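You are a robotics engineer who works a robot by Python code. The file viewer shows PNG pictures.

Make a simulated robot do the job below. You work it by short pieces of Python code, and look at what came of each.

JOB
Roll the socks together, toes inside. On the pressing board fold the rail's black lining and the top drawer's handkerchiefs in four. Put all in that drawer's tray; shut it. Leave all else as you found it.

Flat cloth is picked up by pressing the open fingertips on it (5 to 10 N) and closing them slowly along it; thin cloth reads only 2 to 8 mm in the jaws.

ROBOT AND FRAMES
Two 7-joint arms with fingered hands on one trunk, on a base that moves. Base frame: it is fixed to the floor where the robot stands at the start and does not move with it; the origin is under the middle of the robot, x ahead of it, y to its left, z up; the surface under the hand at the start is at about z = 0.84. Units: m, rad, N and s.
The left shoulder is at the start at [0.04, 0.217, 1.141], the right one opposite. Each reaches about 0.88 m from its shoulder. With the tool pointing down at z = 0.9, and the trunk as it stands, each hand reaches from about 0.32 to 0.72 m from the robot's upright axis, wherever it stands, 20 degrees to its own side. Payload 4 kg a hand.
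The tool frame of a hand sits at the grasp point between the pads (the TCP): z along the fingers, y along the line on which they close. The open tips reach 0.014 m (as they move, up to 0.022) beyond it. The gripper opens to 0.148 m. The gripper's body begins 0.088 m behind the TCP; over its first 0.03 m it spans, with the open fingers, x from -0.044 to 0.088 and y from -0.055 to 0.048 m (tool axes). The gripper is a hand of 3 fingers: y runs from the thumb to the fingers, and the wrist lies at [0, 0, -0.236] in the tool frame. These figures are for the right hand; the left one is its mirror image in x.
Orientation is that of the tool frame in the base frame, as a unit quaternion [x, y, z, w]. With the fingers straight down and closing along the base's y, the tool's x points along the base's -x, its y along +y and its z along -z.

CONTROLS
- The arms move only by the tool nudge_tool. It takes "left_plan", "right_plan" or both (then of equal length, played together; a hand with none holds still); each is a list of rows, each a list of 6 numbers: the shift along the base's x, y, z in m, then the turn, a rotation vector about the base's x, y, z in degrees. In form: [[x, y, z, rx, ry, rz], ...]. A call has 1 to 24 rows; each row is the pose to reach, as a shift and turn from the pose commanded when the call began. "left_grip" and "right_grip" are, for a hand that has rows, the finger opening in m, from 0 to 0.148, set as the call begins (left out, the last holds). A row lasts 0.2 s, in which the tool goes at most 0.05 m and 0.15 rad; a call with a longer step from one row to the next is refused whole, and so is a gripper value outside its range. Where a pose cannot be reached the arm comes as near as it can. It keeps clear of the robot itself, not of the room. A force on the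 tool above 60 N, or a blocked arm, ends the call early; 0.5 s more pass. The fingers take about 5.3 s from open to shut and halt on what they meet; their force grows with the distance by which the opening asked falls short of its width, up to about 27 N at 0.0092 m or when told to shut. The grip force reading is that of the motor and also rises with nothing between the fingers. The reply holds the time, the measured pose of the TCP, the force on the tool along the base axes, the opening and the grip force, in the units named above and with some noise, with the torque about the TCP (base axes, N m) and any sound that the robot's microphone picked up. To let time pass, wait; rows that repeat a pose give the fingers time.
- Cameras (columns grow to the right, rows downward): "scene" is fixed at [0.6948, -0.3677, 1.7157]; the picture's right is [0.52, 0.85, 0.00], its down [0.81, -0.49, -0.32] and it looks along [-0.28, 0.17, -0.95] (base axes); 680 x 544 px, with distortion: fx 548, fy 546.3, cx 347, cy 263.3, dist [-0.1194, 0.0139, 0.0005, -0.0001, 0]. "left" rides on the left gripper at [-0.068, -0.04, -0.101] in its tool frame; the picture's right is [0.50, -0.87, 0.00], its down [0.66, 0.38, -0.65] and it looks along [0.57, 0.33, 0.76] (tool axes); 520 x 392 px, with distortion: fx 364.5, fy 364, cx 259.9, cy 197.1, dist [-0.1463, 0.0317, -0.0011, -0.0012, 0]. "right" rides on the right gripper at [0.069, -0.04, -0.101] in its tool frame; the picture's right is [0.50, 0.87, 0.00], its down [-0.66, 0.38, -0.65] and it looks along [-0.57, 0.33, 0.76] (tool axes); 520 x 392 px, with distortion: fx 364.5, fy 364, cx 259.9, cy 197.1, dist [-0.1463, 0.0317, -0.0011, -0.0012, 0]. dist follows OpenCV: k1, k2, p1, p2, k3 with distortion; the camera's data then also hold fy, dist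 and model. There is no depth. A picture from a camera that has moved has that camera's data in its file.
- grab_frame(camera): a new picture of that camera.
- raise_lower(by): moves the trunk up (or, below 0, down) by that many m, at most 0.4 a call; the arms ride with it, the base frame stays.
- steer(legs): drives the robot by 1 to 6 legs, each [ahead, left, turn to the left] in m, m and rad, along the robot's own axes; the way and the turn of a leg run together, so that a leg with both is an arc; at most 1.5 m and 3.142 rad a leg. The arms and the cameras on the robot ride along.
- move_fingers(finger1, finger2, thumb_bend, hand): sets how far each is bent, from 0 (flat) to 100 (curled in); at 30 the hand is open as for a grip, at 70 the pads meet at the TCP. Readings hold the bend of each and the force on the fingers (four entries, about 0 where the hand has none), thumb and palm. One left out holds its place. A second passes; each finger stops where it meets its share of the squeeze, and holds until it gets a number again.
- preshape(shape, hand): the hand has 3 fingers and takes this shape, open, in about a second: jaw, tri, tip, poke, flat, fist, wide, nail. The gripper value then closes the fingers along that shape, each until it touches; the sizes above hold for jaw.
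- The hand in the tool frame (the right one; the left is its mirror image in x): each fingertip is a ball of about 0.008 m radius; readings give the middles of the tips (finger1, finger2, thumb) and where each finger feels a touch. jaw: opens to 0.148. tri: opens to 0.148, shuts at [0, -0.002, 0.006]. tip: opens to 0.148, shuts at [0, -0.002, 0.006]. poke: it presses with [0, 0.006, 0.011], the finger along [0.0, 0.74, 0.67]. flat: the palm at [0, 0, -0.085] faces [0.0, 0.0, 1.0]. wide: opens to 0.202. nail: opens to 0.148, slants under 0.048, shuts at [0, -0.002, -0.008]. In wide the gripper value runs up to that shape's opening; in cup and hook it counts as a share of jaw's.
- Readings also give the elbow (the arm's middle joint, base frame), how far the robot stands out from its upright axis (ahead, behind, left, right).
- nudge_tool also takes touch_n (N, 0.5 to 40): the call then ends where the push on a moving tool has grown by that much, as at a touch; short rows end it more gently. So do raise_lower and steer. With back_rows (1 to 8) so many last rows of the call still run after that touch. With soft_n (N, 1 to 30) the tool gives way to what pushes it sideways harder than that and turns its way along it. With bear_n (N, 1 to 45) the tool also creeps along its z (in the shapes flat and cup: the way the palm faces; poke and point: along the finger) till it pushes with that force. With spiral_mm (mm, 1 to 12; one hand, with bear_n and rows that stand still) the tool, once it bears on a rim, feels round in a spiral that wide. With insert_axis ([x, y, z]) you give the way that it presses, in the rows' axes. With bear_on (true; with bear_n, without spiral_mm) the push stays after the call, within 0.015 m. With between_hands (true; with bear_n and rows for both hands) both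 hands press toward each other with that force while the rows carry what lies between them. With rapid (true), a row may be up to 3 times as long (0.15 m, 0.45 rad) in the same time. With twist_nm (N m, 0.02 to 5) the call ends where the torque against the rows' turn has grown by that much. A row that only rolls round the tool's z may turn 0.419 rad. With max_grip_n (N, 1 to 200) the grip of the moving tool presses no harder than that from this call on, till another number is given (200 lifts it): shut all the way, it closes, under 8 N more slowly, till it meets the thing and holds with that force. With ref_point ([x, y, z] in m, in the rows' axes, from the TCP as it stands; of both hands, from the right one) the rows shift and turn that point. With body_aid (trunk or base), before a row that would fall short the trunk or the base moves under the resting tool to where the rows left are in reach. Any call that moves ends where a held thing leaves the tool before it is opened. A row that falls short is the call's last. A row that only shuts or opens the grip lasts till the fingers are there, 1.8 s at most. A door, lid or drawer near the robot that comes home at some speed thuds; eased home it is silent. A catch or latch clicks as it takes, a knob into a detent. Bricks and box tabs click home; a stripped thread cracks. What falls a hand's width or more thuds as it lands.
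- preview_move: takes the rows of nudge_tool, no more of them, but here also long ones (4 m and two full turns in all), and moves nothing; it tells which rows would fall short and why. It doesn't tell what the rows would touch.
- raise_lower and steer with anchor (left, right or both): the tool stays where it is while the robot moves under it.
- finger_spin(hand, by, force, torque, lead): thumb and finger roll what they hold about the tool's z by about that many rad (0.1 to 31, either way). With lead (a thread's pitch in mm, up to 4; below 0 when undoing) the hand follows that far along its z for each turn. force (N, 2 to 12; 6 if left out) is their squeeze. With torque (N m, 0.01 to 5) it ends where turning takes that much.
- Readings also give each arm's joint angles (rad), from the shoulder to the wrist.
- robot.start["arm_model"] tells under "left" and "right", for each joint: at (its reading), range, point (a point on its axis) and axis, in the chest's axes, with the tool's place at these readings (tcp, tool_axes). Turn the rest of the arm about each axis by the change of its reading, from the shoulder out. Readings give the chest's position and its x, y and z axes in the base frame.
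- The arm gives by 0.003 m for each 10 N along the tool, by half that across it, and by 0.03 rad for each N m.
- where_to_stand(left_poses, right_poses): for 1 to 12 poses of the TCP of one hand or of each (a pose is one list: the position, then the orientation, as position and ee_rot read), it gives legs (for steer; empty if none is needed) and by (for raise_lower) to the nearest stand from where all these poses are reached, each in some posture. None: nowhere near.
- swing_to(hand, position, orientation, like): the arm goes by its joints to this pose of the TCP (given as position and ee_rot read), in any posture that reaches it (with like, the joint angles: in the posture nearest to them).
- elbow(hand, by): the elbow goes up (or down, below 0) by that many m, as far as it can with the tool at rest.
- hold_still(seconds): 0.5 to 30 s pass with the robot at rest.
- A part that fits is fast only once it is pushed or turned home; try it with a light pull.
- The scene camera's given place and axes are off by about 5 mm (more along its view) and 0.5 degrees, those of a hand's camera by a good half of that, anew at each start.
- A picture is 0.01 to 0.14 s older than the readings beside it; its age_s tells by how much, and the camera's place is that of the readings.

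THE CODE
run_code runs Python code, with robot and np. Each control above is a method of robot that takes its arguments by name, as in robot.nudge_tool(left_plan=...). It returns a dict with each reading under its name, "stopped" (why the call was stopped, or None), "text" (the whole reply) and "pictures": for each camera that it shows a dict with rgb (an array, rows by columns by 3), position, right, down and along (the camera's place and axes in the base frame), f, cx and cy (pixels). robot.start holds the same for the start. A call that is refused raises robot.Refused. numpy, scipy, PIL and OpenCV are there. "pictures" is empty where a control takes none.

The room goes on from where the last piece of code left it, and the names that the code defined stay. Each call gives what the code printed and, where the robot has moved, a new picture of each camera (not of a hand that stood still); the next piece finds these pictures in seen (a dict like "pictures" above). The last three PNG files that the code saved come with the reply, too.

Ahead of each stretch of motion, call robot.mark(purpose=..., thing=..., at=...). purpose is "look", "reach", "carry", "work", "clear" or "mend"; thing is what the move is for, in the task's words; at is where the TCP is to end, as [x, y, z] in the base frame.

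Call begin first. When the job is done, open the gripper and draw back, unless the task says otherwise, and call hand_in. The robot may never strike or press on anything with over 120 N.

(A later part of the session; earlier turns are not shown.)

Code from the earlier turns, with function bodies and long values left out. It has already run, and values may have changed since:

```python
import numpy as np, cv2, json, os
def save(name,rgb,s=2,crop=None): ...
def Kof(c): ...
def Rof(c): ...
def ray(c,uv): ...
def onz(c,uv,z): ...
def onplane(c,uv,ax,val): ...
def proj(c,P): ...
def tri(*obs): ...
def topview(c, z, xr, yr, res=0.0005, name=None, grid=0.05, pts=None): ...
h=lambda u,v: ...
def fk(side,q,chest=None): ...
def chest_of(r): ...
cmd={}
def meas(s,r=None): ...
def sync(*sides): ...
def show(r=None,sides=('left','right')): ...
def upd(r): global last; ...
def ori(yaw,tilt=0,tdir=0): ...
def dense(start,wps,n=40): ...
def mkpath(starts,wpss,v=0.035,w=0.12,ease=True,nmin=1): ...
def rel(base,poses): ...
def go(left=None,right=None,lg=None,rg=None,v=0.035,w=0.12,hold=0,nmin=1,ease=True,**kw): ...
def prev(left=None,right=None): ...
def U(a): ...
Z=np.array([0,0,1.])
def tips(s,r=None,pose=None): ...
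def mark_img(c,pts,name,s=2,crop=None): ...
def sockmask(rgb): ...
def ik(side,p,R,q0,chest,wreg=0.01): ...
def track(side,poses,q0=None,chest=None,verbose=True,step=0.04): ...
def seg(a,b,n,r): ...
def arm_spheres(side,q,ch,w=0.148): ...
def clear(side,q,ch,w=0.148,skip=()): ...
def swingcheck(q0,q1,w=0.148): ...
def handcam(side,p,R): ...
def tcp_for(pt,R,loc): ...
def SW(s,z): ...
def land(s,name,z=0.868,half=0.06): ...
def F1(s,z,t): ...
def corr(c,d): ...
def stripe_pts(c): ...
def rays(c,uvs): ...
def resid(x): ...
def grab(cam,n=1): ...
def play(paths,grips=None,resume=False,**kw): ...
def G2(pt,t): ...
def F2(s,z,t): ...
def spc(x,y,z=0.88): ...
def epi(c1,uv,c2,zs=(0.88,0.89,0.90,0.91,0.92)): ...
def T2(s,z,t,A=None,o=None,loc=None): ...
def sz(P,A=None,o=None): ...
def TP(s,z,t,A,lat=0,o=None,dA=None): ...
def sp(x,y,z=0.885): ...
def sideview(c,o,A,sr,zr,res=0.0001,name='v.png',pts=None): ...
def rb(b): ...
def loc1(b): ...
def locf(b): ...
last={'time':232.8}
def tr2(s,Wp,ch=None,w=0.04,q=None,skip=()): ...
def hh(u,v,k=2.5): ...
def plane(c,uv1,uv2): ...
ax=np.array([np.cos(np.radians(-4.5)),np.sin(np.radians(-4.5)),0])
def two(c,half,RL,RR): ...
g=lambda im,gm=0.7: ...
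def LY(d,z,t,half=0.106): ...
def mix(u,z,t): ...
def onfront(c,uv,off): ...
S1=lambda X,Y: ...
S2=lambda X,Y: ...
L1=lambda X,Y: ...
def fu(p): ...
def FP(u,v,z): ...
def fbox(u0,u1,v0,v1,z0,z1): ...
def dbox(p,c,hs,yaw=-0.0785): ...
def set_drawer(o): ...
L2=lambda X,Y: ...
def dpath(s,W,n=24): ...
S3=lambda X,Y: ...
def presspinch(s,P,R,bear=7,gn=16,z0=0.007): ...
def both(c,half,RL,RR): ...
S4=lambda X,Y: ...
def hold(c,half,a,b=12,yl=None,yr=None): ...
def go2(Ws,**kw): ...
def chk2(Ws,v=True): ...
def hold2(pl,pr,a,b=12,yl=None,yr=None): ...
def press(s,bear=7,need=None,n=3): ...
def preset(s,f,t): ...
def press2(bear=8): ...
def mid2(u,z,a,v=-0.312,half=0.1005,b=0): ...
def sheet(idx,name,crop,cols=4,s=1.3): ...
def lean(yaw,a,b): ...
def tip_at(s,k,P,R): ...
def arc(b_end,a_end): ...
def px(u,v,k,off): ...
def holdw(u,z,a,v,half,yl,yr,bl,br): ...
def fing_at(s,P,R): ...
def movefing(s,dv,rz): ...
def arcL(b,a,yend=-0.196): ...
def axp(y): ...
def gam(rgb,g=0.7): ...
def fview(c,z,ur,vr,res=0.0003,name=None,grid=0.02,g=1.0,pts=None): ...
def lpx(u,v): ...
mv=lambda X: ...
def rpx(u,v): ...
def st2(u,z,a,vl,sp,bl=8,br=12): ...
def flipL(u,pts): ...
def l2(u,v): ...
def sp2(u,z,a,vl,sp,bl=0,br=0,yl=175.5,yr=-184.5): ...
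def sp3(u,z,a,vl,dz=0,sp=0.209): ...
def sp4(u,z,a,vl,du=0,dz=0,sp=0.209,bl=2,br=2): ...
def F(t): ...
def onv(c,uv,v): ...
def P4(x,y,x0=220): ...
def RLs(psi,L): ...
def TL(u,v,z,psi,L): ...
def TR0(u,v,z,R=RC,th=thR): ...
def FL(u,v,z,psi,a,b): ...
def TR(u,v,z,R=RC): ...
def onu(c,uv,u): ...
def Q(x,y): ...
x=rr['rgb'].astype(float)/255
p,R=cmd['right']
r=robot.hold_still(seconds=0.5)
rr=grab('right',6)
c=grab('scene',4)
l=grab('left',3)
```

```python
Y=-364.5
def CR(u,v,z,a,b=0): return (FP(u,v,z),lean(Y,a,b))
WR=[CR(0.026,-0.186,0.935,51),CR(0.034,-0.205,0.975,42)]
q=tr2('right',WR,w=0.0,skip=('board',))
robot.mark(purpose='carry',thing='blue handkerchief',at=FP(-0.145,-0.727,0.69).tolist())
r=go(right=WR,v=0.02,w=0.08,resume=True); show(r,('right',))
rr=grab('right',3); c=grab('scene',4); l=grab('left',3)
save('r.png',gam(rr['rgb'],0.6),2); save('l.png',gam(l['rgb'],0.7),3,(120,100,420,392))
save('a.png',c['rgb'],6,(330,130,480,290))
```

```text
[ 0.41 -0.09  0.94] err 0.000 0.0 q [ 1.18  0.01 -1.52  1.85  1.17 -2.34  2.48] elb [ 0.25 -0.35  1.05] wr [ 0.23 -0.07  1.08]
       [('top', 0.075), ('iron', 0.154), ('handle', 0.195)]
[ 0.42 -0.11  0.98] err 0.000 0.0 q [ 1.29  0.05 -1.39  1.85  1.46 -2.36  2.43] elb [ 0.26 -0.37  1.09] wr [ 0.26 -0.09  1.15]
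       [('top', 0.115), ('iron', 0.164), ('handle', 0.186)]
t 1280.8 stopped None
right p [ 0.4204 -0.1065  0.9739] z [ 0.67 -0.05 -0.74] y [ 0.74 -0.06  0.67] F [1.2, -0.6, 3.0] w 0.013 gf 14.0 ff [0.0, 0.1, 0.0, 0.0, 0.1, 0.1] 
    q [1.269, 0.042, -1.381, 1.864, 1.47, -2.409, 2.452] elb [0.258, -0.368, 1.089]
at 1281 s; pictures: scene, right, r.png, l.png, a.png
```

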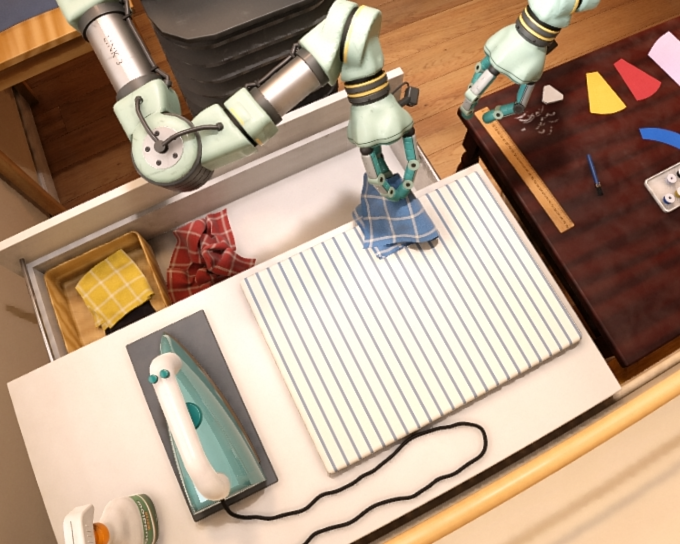

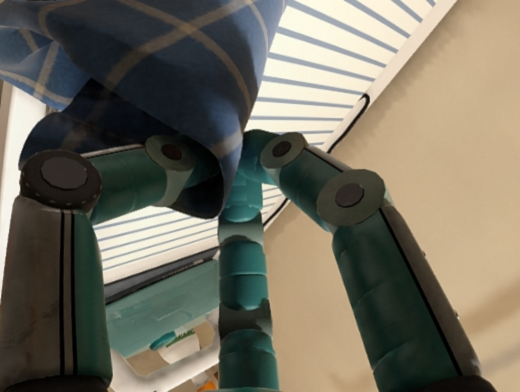

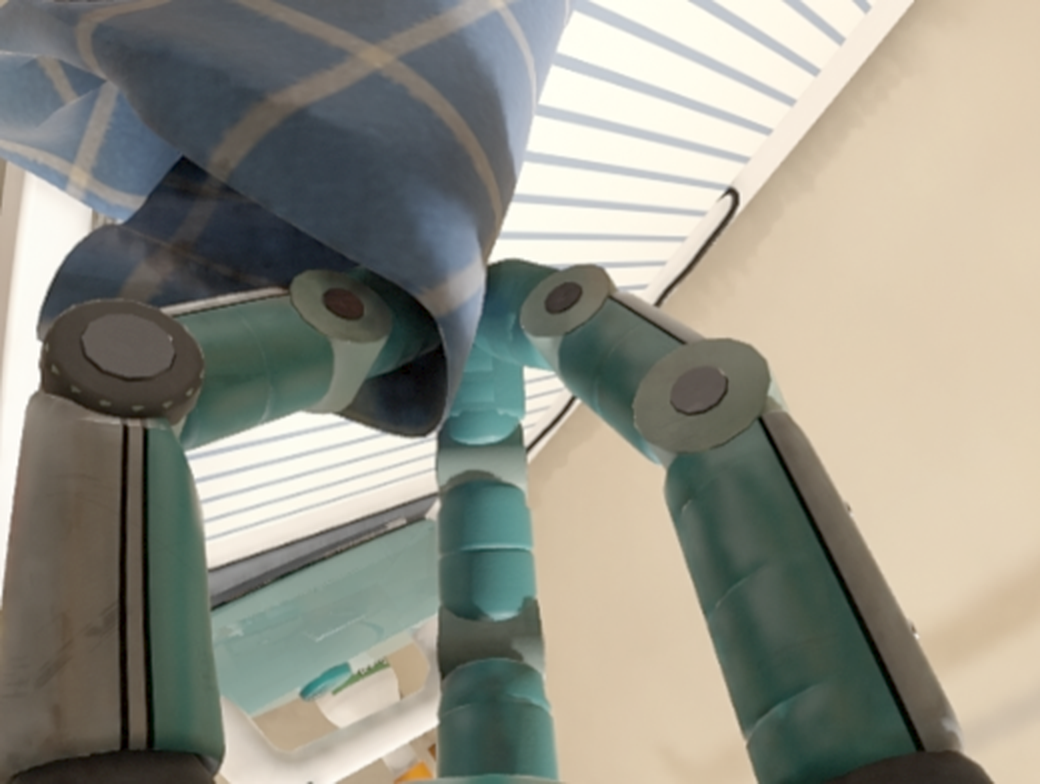

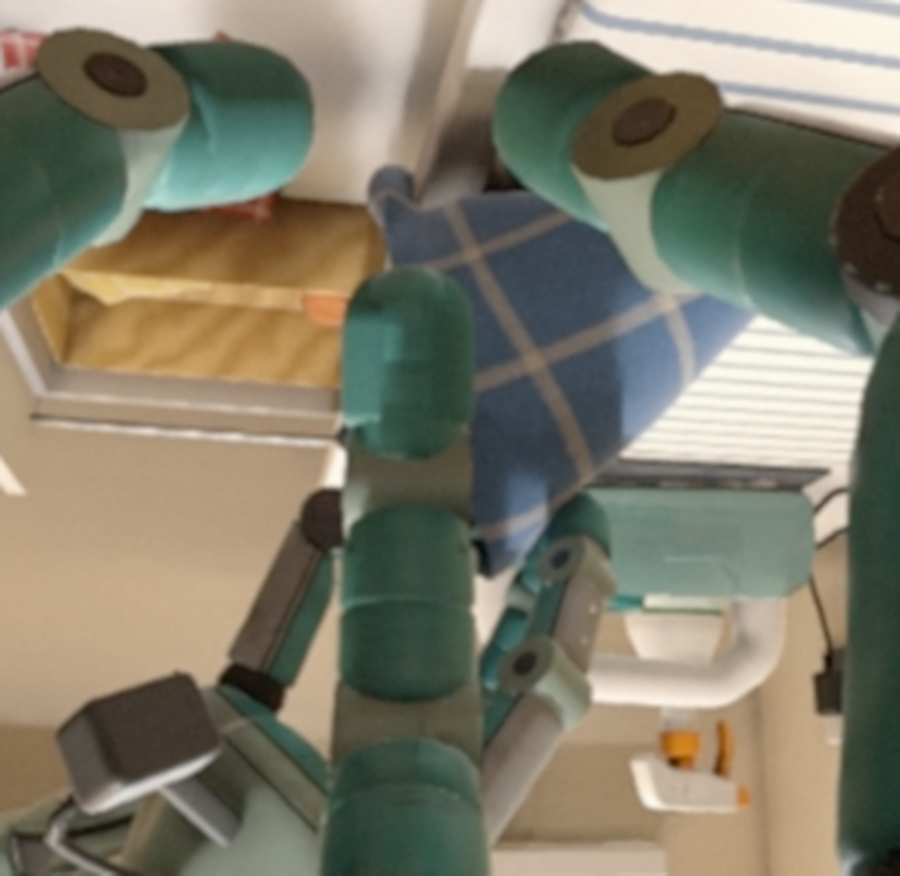

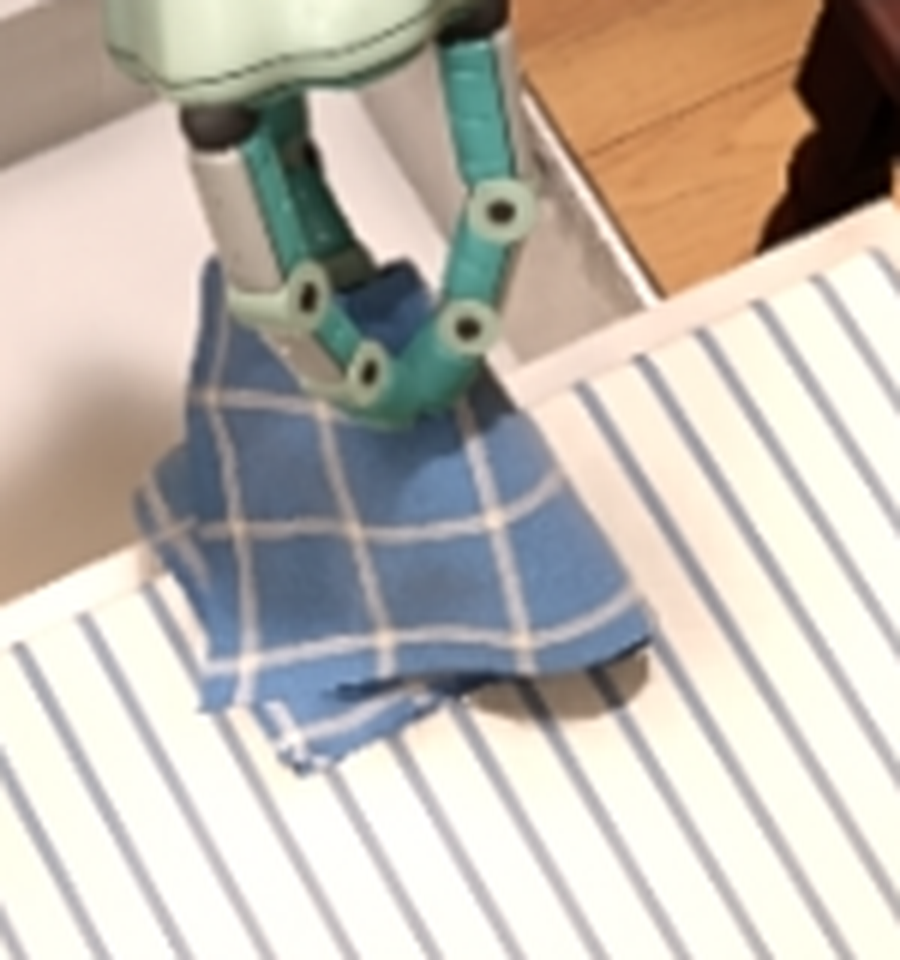

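```python
fview(c,0.866,(-0.06,0.16),(-0.30,-0.08),res=0.00025,name='a.png')
fview(rr,0.866,(-0.06,0.16),(-0.30,-0.08),res=0.00025,name='b.png',g=0.6)
```

```text
at 1281 s; pictures: a.png, b.png
```

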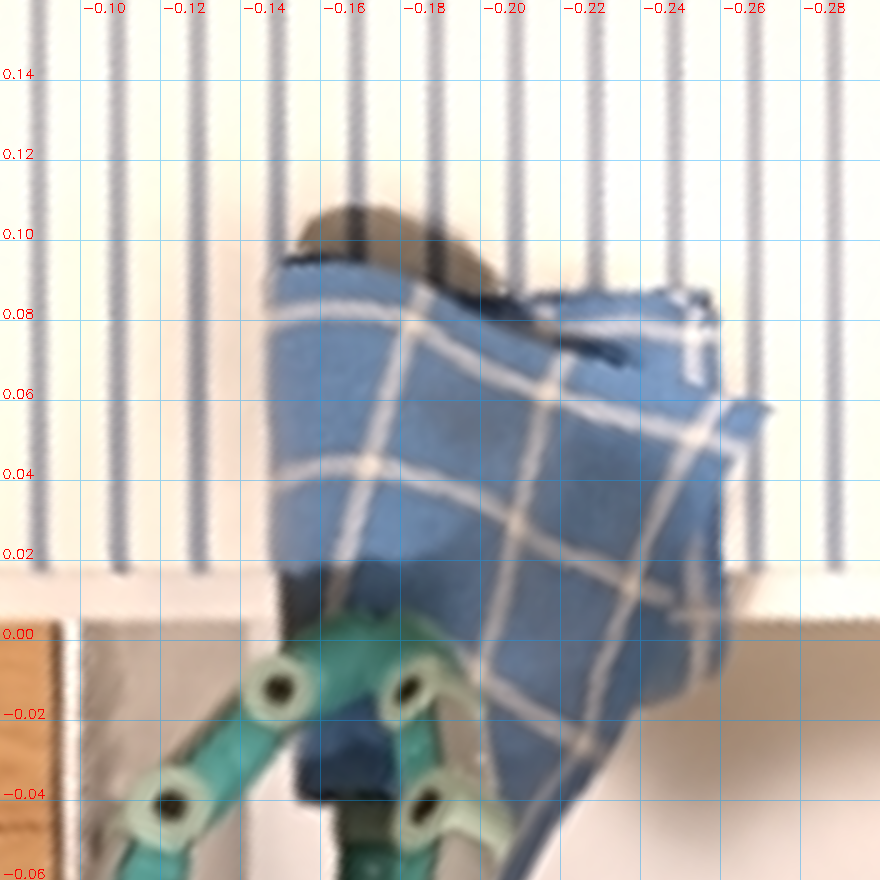

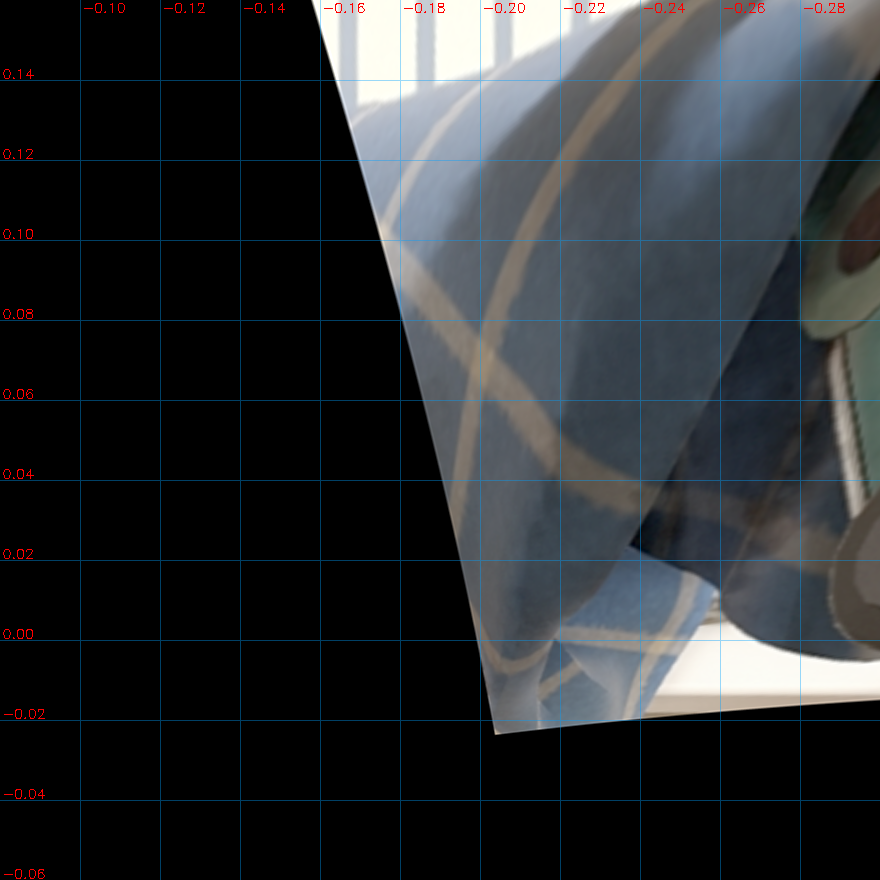

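```python
WR=[CR(0.042,-0.192,0.968,44),CR(0.032,-0.185,0.942,49)]
robot.mark(purpose='mend',thing='blue handkerchief',at=FP(0.003,-0.184,0.897).tolist())
r=go(right=WR,v=0.012,w=0.06,resume=True); show(r,('right',))
rr=grab('right',3); c=grab('scene',4); l=grab('left',3)
save('r.png',gam(rr['rgb'],0.6),2)
fview(c,0.868,(-0.06,0.16),(-0.30,-0.08),res=0.00025,name='a.png')
```

```text
t 1282.7 stopped None
right p [ 0.4202 -0.0871  0.941 ] z [ 0.75 -0.06 -0.66] y [ 0.65 -0.06  0.75] F [1.0, -1.0, 2.8] w 0.013 gf 13.8 ff [0.0, 0.0, 0.0, 0.1, 0.0, 0.0] 
    q [1.175, -0.002, -1.466, 1.838, 1.211, -2.36, 2.443] elb [0.246, -0.351, 1.054]
at 1284 s; pictures: scene, right, r.png, a.png
```

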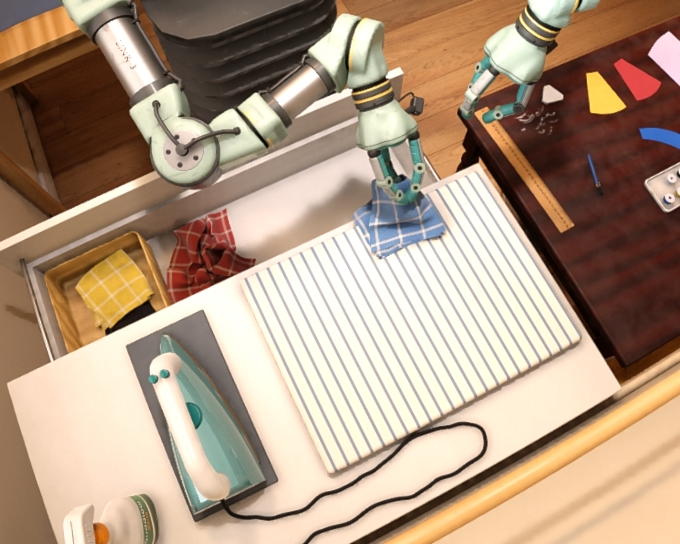

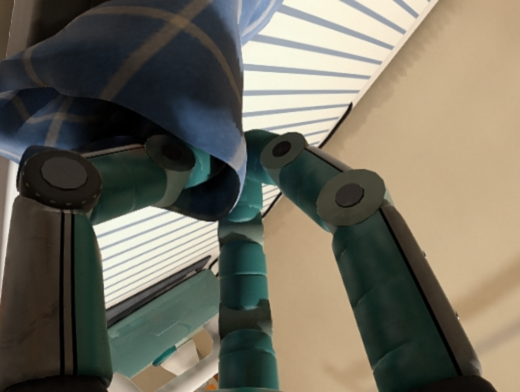

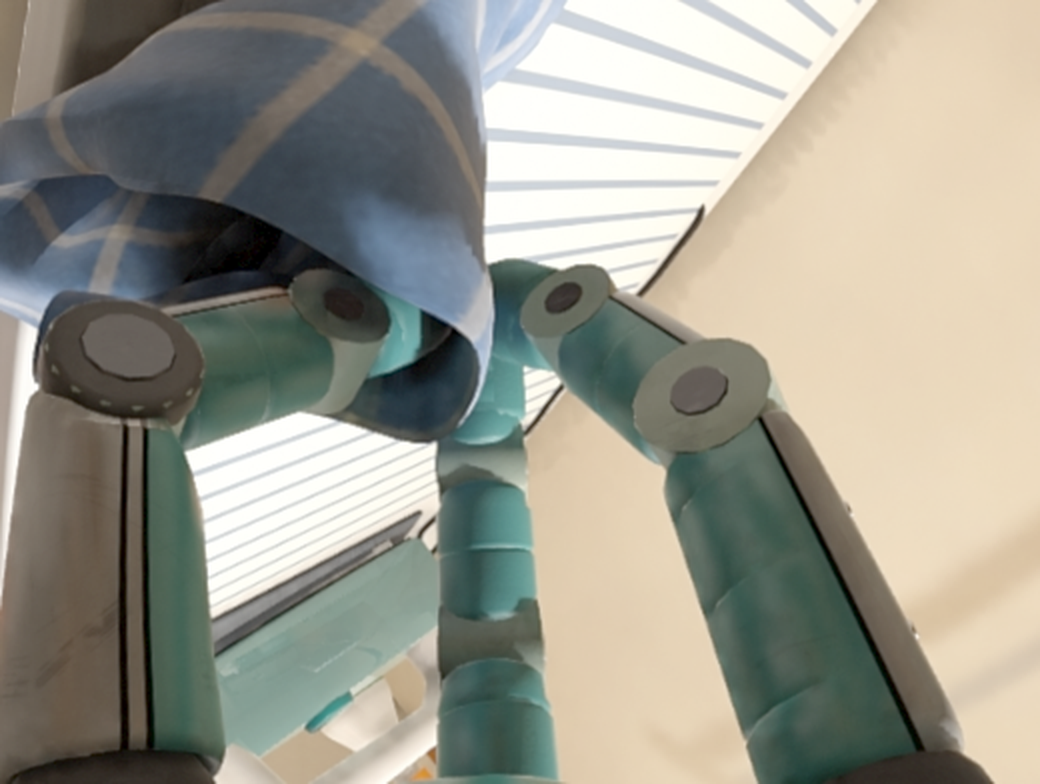

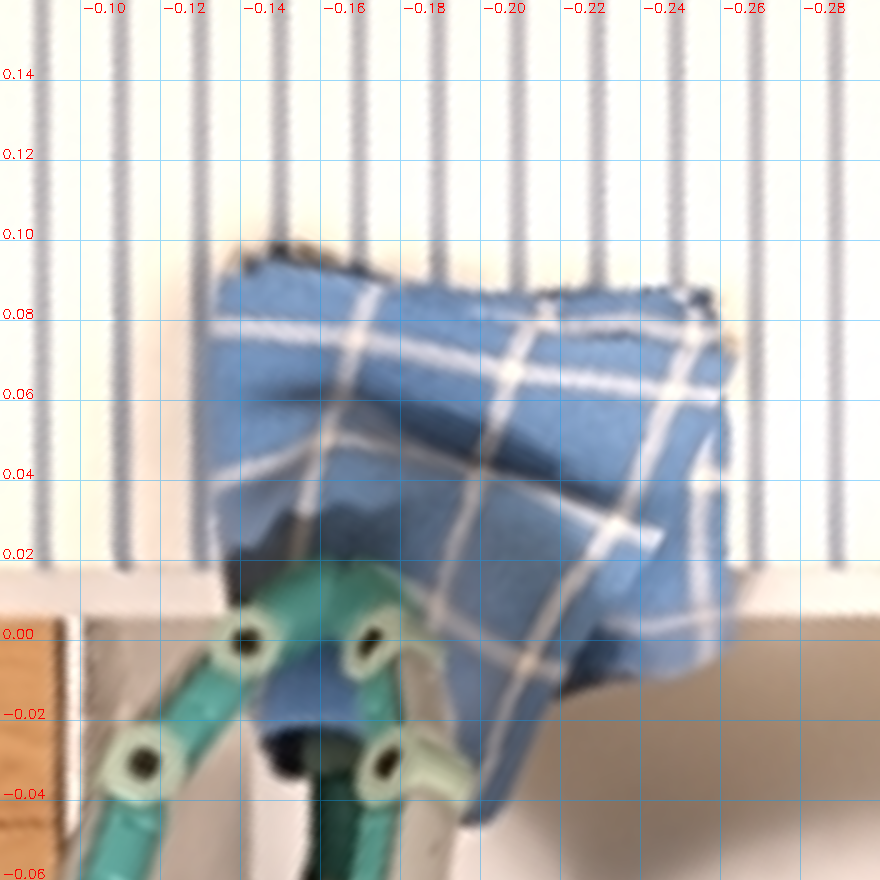

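```python
WR=[CR(0.012,-0.185,0.921,53),CR(-0.007,-0.186,0.899,58)]
q=tr2('right',WR,w=0.0,skip=('board',))
r=go(right=WR,v=0.01,w=0.06,resume=True); show(r,('right',))
rr=grab('right',3); c=grab('scene',4); l=grab('left',3)
save('r.png',gam(rr['rgb'],0.6),2); save('l.png',gam(l['rgb'],0.7),3,(120,60,420,352))
fview(c,0.868,(-0.06,0.16),(-0.30,-0.08),res=0.00025,name='a.png')
```

```text
[ 0.4  -0.09  0.92] err 0.000 0.0 q [ 1.11 -0.   -1.54  1.88  1.11 -2.4   2.52] elb [ 0.24 -0.35  1.03] wr [ 0.21 -0.07  1.06]
       [('top', 0.061), ('iron', 0.151), ('panel', 0.176)]
[ 0.38 -0.08  0.9 ] err 0.000 0.0 q [ 1.04 -0.   -1.64  1.91  0.98 -2.45  2.6 ] elb [ 0.22 -0.34  1.01] wr [ 0.18 -0.07  1.02]
       [('top', 0.039), ('panel', 0.132), ('iron', 0.151)]
t 1285.6 stopped None
right p [ 0.381  -0.0845  0.8983] z [ 0.85 -0.07 -0.53] y [ 0.53 -0.04  0.85] F [1.9, -0.5, 3.8] w 0.013 gf 14.0 ff [0.1, 0.0, 0.0, 0.0, 0.1, 0.0] 
    q [1.04, -0.012, -1.635, 1.911, 0.995, -2.482, 2.615] elb [0.222, -0.345, 1.006]
at 1286 s; pictures: scene, right, r.png, l.png, a.png
```

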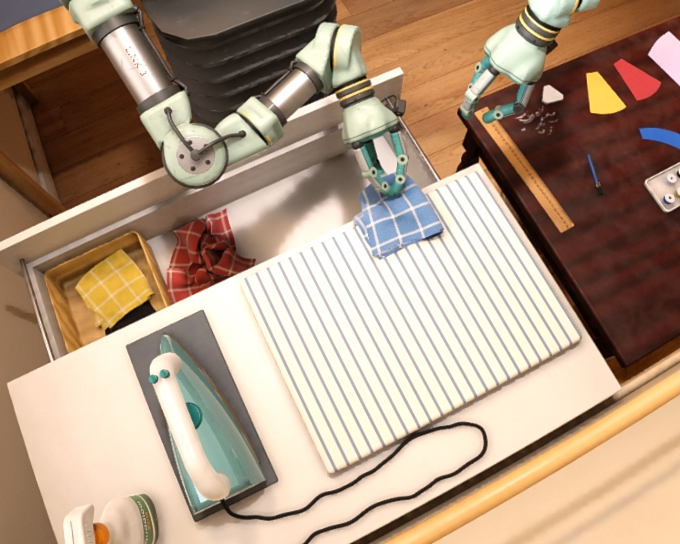

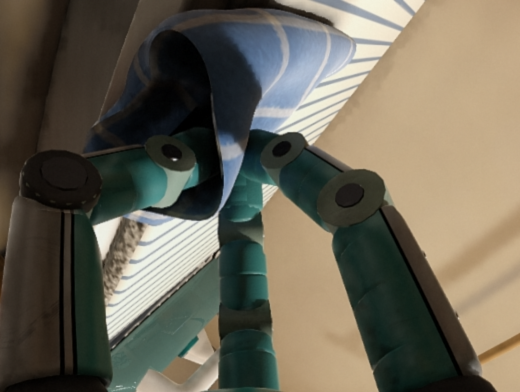

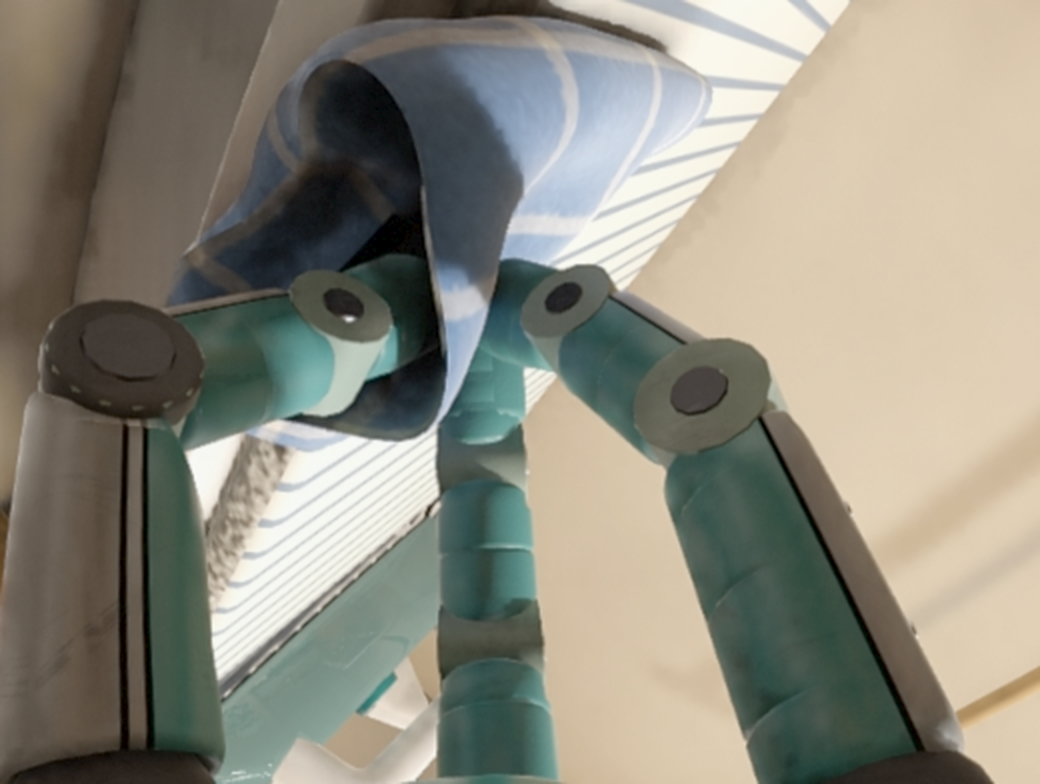

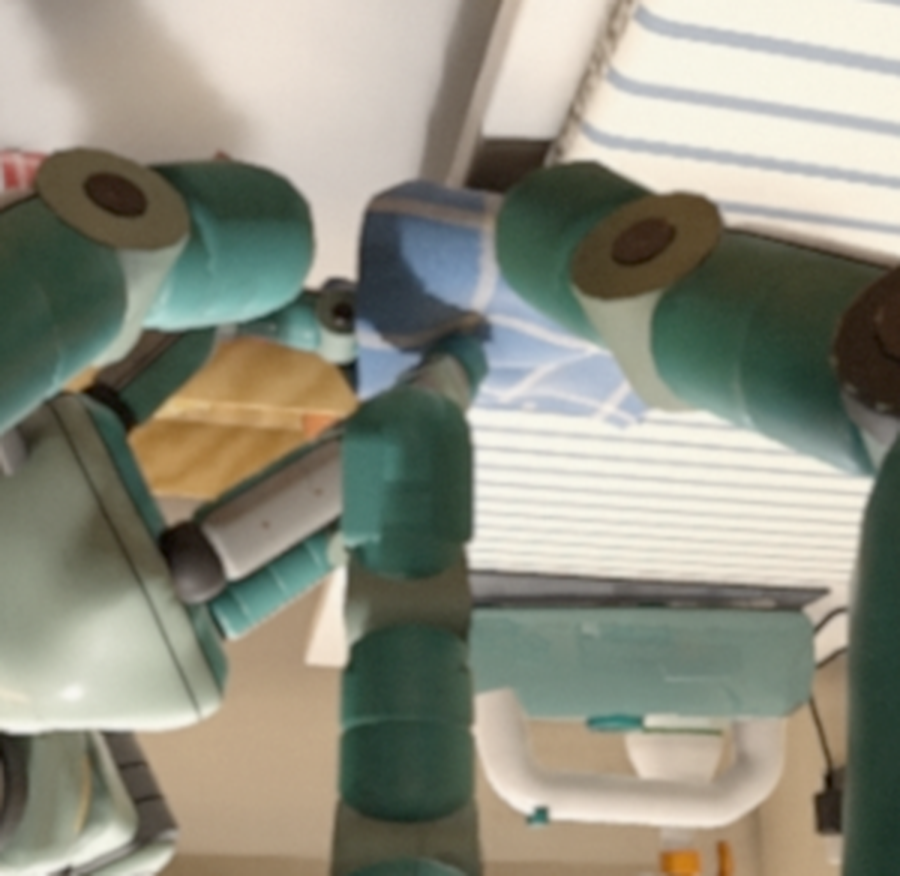

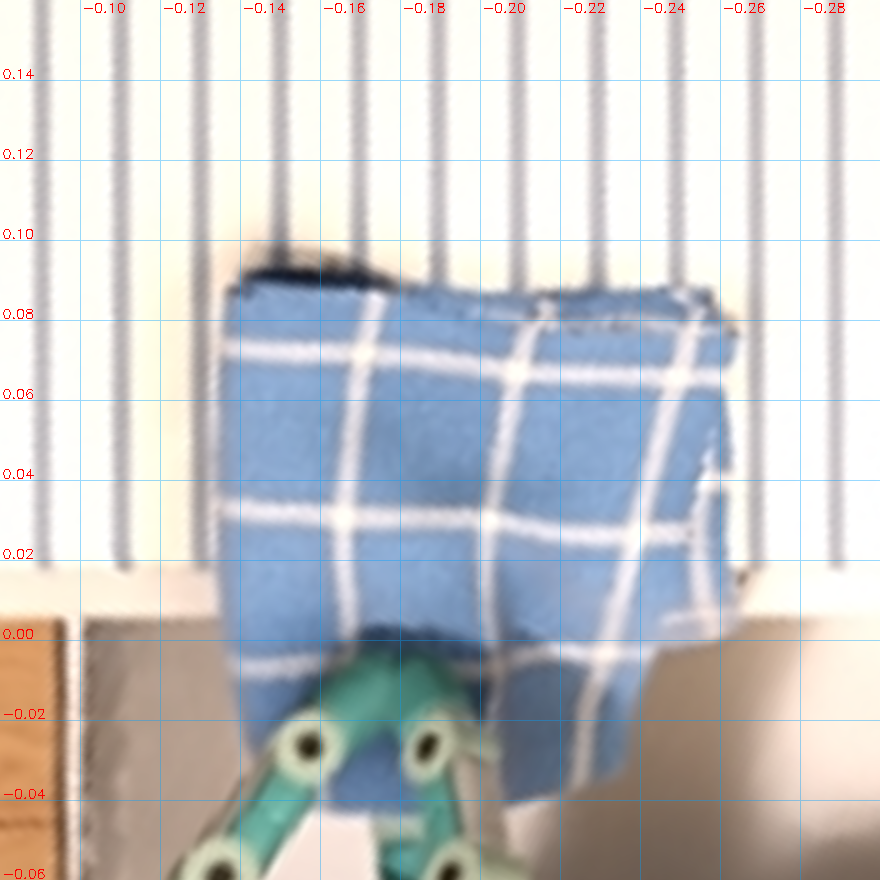

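```python
rr=grab('right',8)
save('r.png',gam(rr['rgb'],0.45),5,(60,0,290,200))
print(fu(rr['position']),[fu(t).round(4).tolist() for t in tips('right')])
for n,q,vs in [('s1',(150,84),(-0.165,-0.171,-0.177,-0.183)),('s2',(97,130),(-0.2,-0.206,-0.212,-0.218)),('loop',(150,45),(-0.135,-0.14,-0.145,-0.15))]:
    print(n,[onv(rr,q,v).round(4).tolist() for v in vs])
```

```text
[-0.1166 -0.1133  0.9189] [[-0.004, -0.1812, 0.8904], [-0.0044, -0.1907, 0.8899], [-0.0157, -0.1856, 0.8795]]
s1 [[-0.0368, -0.165, 0.8617], [-0.0275, -0.171, 0.8551], [-0.0183, -0.177, 0.8484], [-0.009, -0.183, 0.8418]]
s2 [[-0.0297, -0.2, 0.8426], [-0.0237, -0.206, 0.8373], [-0.0177, -0.212, 0.832], [-0.0117, -0.218, 0.8267]]
loop [[-0.0755, -0.135, 0.8869], [-0.0661, -0.14, 0.8795], [-0.0566, -0.145, 0.8721], [-0.0471, -0.15, 0.8648]]
at 1286 s; pictures: r.png
```

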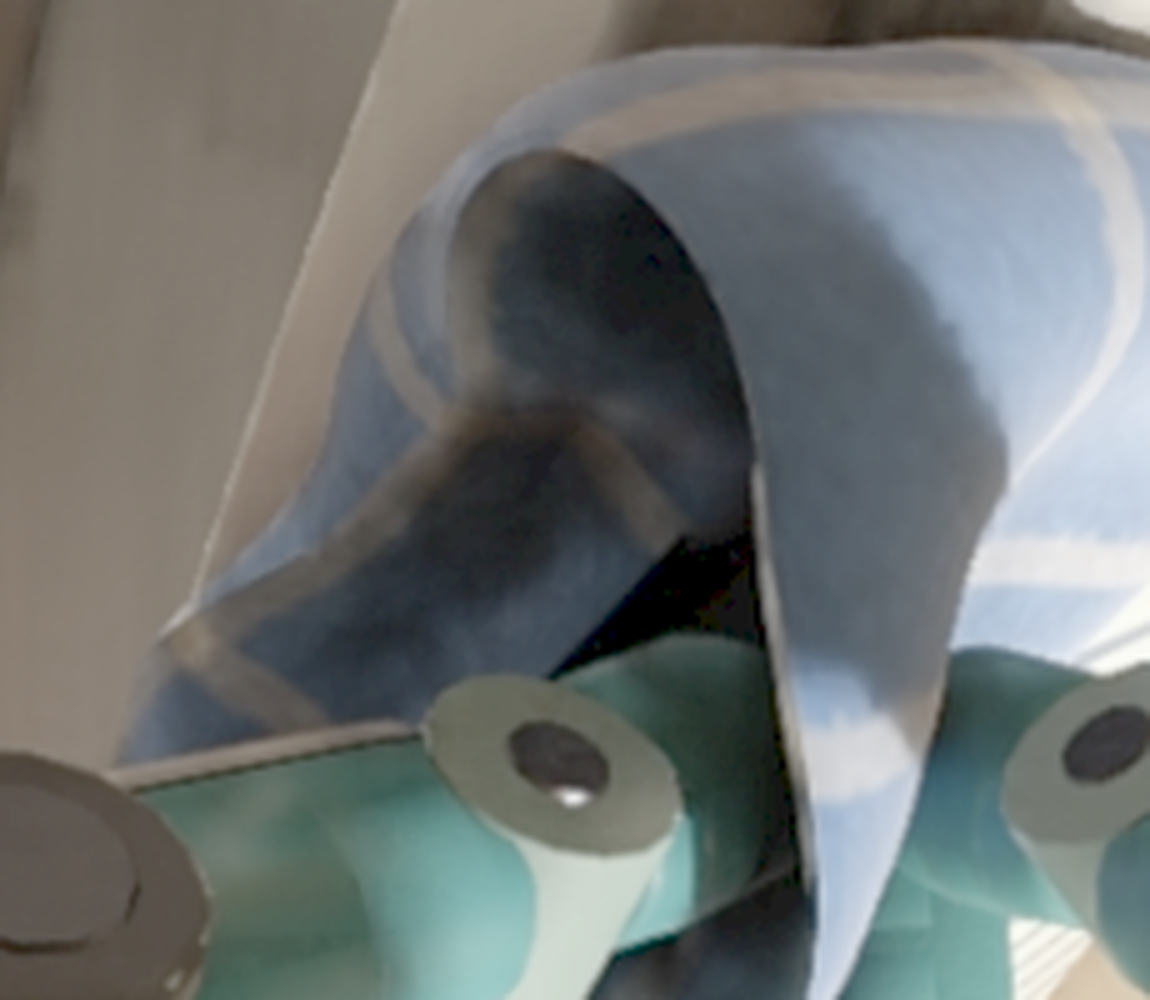

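```python
robot.mark(purpose='mend',thing='blue handkerchief',at=(cmd['right'][0]-0.04*ax).tolist())
p,R=cmd['right']
r=go(right=[(p-0.003*ax-Z*0.004,R)],nmin=1,resume=True)
preset('right',65,44)
print([fu(t).round(4).tolist() for t in tips('right')])
c=grab('scene',3); fview(c,0.868,(-0.06,0.16),(-0.30,-0.08),res=0.00025,name='b.png')
r=go(right=[TR(-0.056,-0.194,0.846)],v=0.012,resume=True); show(r,('right',))
print([fu(t).round(4).tolist() for t in tips('right')])
rr=grab('right',6); c=grab('scene',4); l=grab('left',3)
save('r.png',gam(rr['rgb'],0.5),4,(110,0,390,280))
fview(c,0.868,(-0.06,0.16),(-0.30,-0.08),res=0.00025,name='a.png')
```

```text
right [65.0, 65.0, 45.0] [[0.0146, 0.0088, 0.0066], [-0.0154, 0.0076, 0.0075], [0.0003, -0.056, 0.0057]]
[[0.0009, -0.1715, 0.8982], [0.001, -0.2015, 0.8967], [-0.0341, -0.1858, 0.8436]]
t 1288.8 stopped None
right p [ 0.3563 -0.0911  0.8965] z [ 0.85 -0.07 -0.53] y [ 0.53 -0.04  0.85] F [1.2, -0.6, 3.2] w 0.0511 gf 0.1 ff [0.0, 0.0, 0.1, 0.0, 0.0, 0.1] 
    q [0.916, 0.0, -1.567, 1.988, 0.976, -2.625, 2.609] elb [0.198, -0.347, 0.971]
[[-0.021, -0.18, 0.901], [-0.0213, -0.2088, 0.8996], [-0.0553, -0.1938, 0.8459]]
at 1289 s; pictures: scene, right, b.png, r.png, a.png
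```

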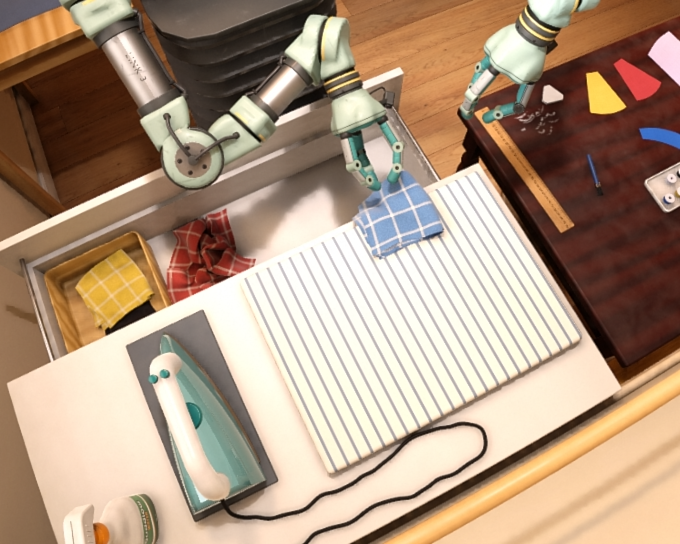

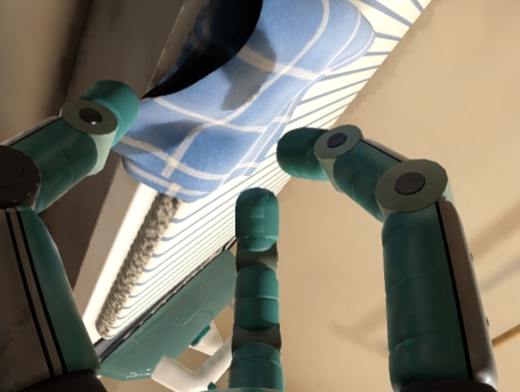

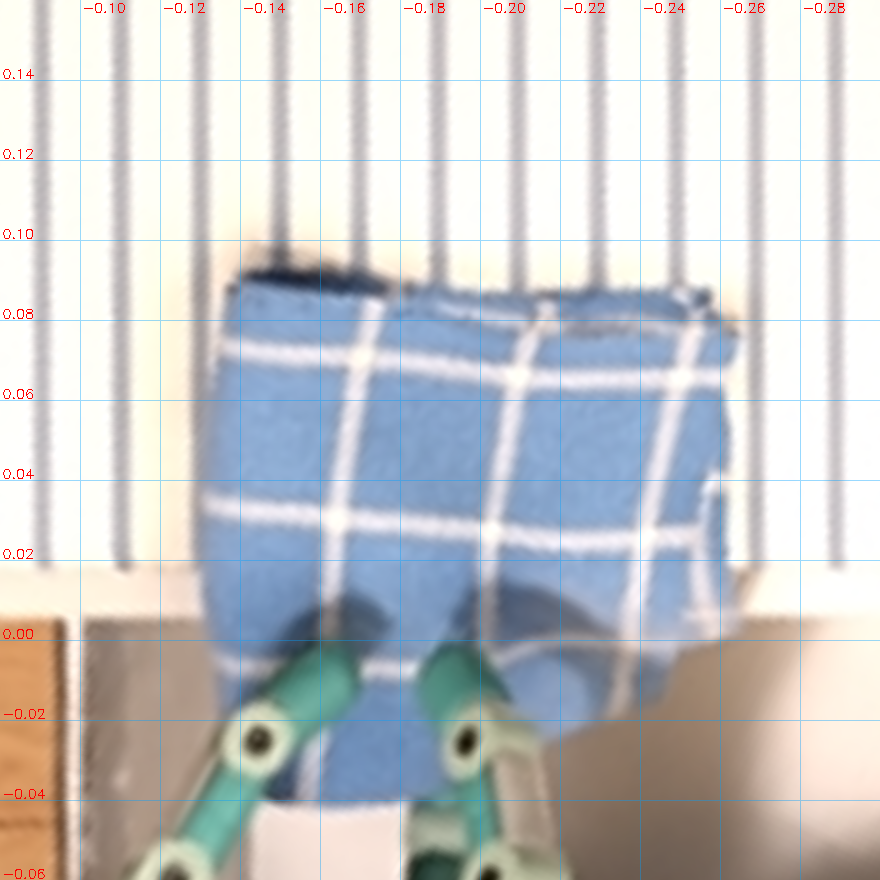

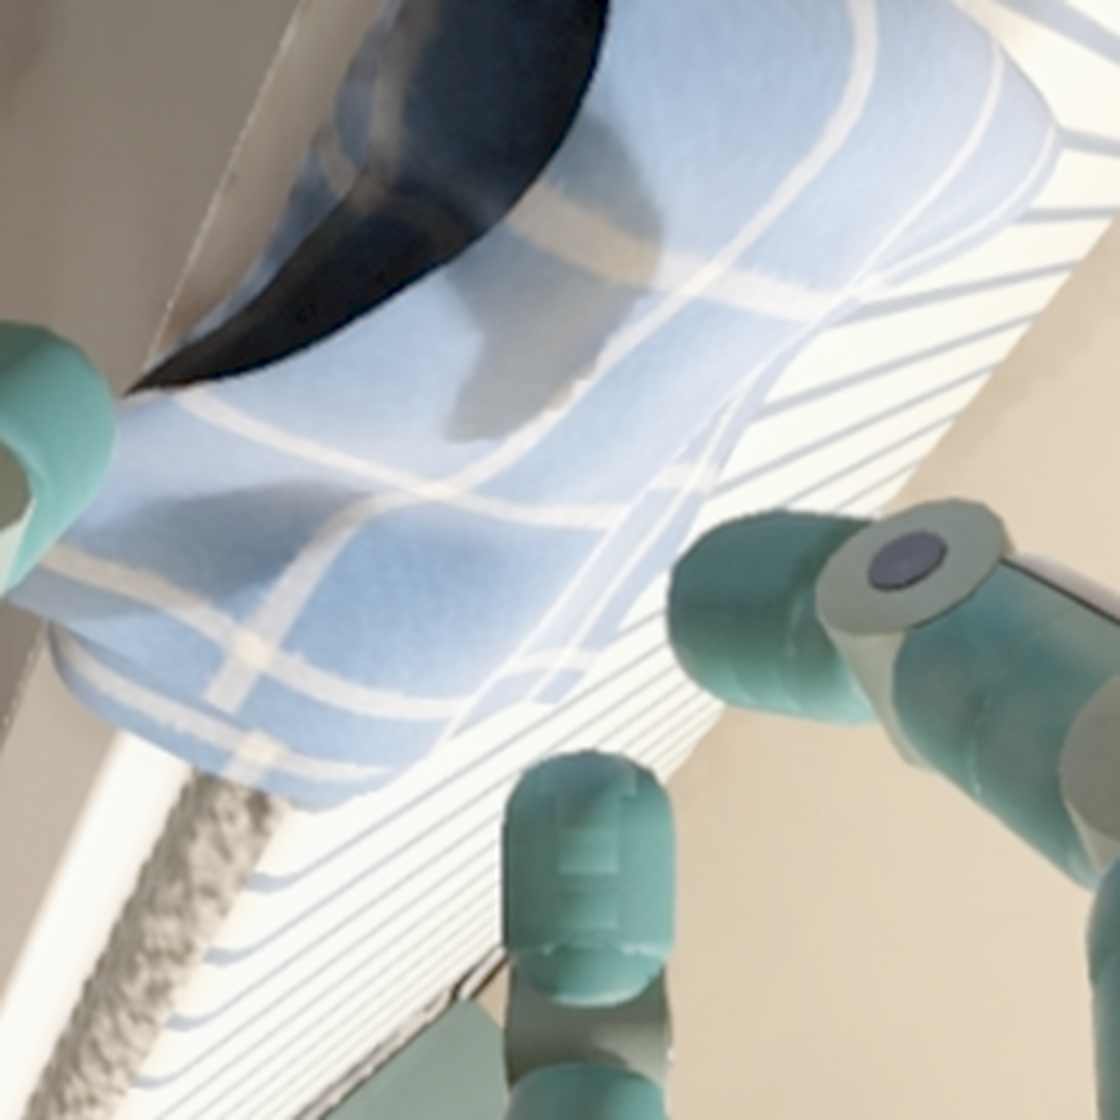

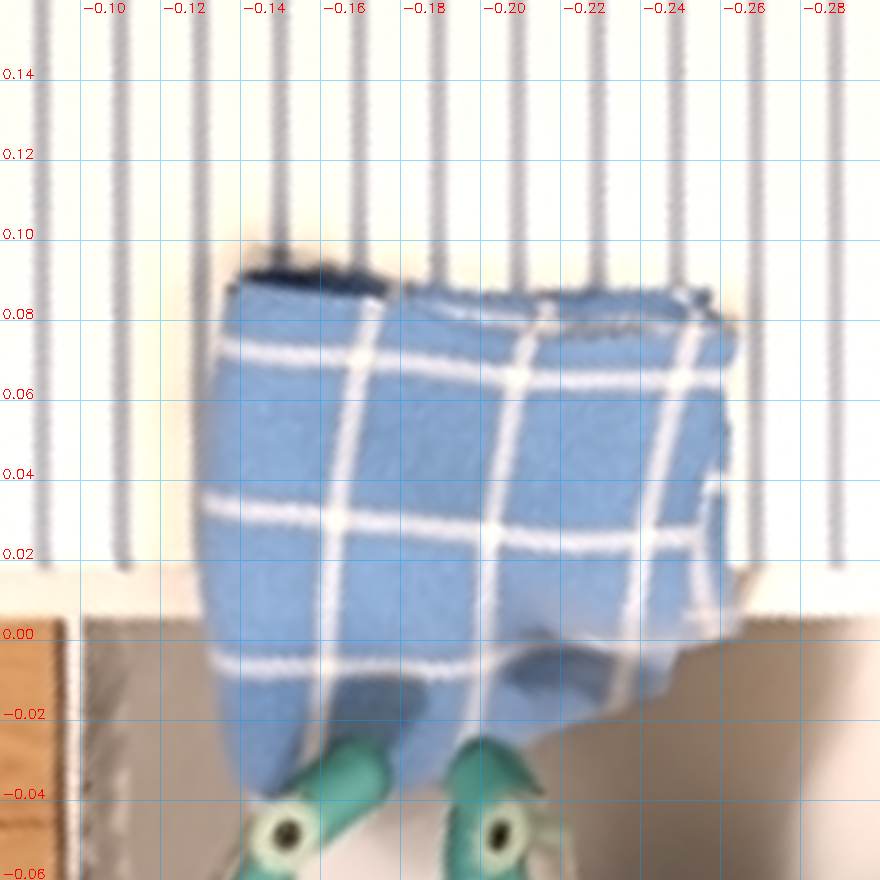

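```python
robot.mark(purpose='reach',thing='blue handkerchief',at=FP(-0.01,-0.176,0.885).tolist())
preset('right',66,40)
R54=lean(Y,54,0)
WR=[TR(-0.045,-0.18,0.829,R54),TR(-0.028,-0.176,0.826,R54)]
q=tr2('right',WR,w=0.06,skip=('board',))
for w_ in WR: print([fu(w_[0]+w_[1].apply(t)).round(4).tolist() for t in last['right_fingertips']])
r=go(right=WR,v=0.012,resume=True); show(r,('right',))
print([fu(t).round(4).tolist() for t in tips('right')])
rr=grab('right',6); l=grab('left',3)
save('r.png',gam(rr['rgb'],0.5),4,(60,0,340,260))
save('l.png',gam(l['rgb'],0.7),4,(160,40,400,260))
```

```text
right [66.0, 66.0, 42.0] [[0.0135, 0.0073, 0.0056], [-0.0131, 0.0085, 0.0062], [0.0004, -0.0638, 0.0059]]
[ 0.38 -0.08  0.89] err 0.000 0.0 q [ 0.99 -0.01 -1.58  1.88  0.98 -2.42  2.52] elb [ 0.21 -0.34  0.99] wr [ 0.19 -0.06  1.02]
       [('top', 0.022), ('panel', 0.131), ('dleft', 0.145)]
[ 0.39 -0.08  0.88] err 0.000 0.0 q [ 1.03 -0.02 -1.6   1.82  0.94 -2.31  2.47] elb [ 0.22 -0.34  1.01] wr [ 0.2  -0.06  1.02]
       [('top', 0.005), ('panel', 0.135), ('dleft', 0.14)]
[[-0.0035, -0.1669, 0.8877], [-0.0023, -0.1935, 0.8883], [-0.045, -0.18, 0.83]]
[[0.0135, -0.1629, 0.8847], [0.0147, -0.1895, 0.8853], [-0.028, -0.176, 0.827]]
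t 1291.1 stopped None
right p [ 0.3928 -0.0761  0.8814] z [ 0.81 -0.07 -0.58] y [ 0.58 -0.05  0.81] F [0.7, -0.8, 3.1] w 0.0583 gf 0.0 ff [0.0, 0.1, 0.0, 0.0, 0.0, 0.0] 
    q [0.991, -0.024, -1.56, 1.826, 0.918, -2.351, 2.45] elb [0.214, -0.34, 0.993]
[[0.0135, -0.1628, 0.8841], [0.0146, -0.1894, 0.8847], [-0.0279, -0.1757, 0.8262]]
at 1291 s; pictures: scene, right, r.png, l.png
```

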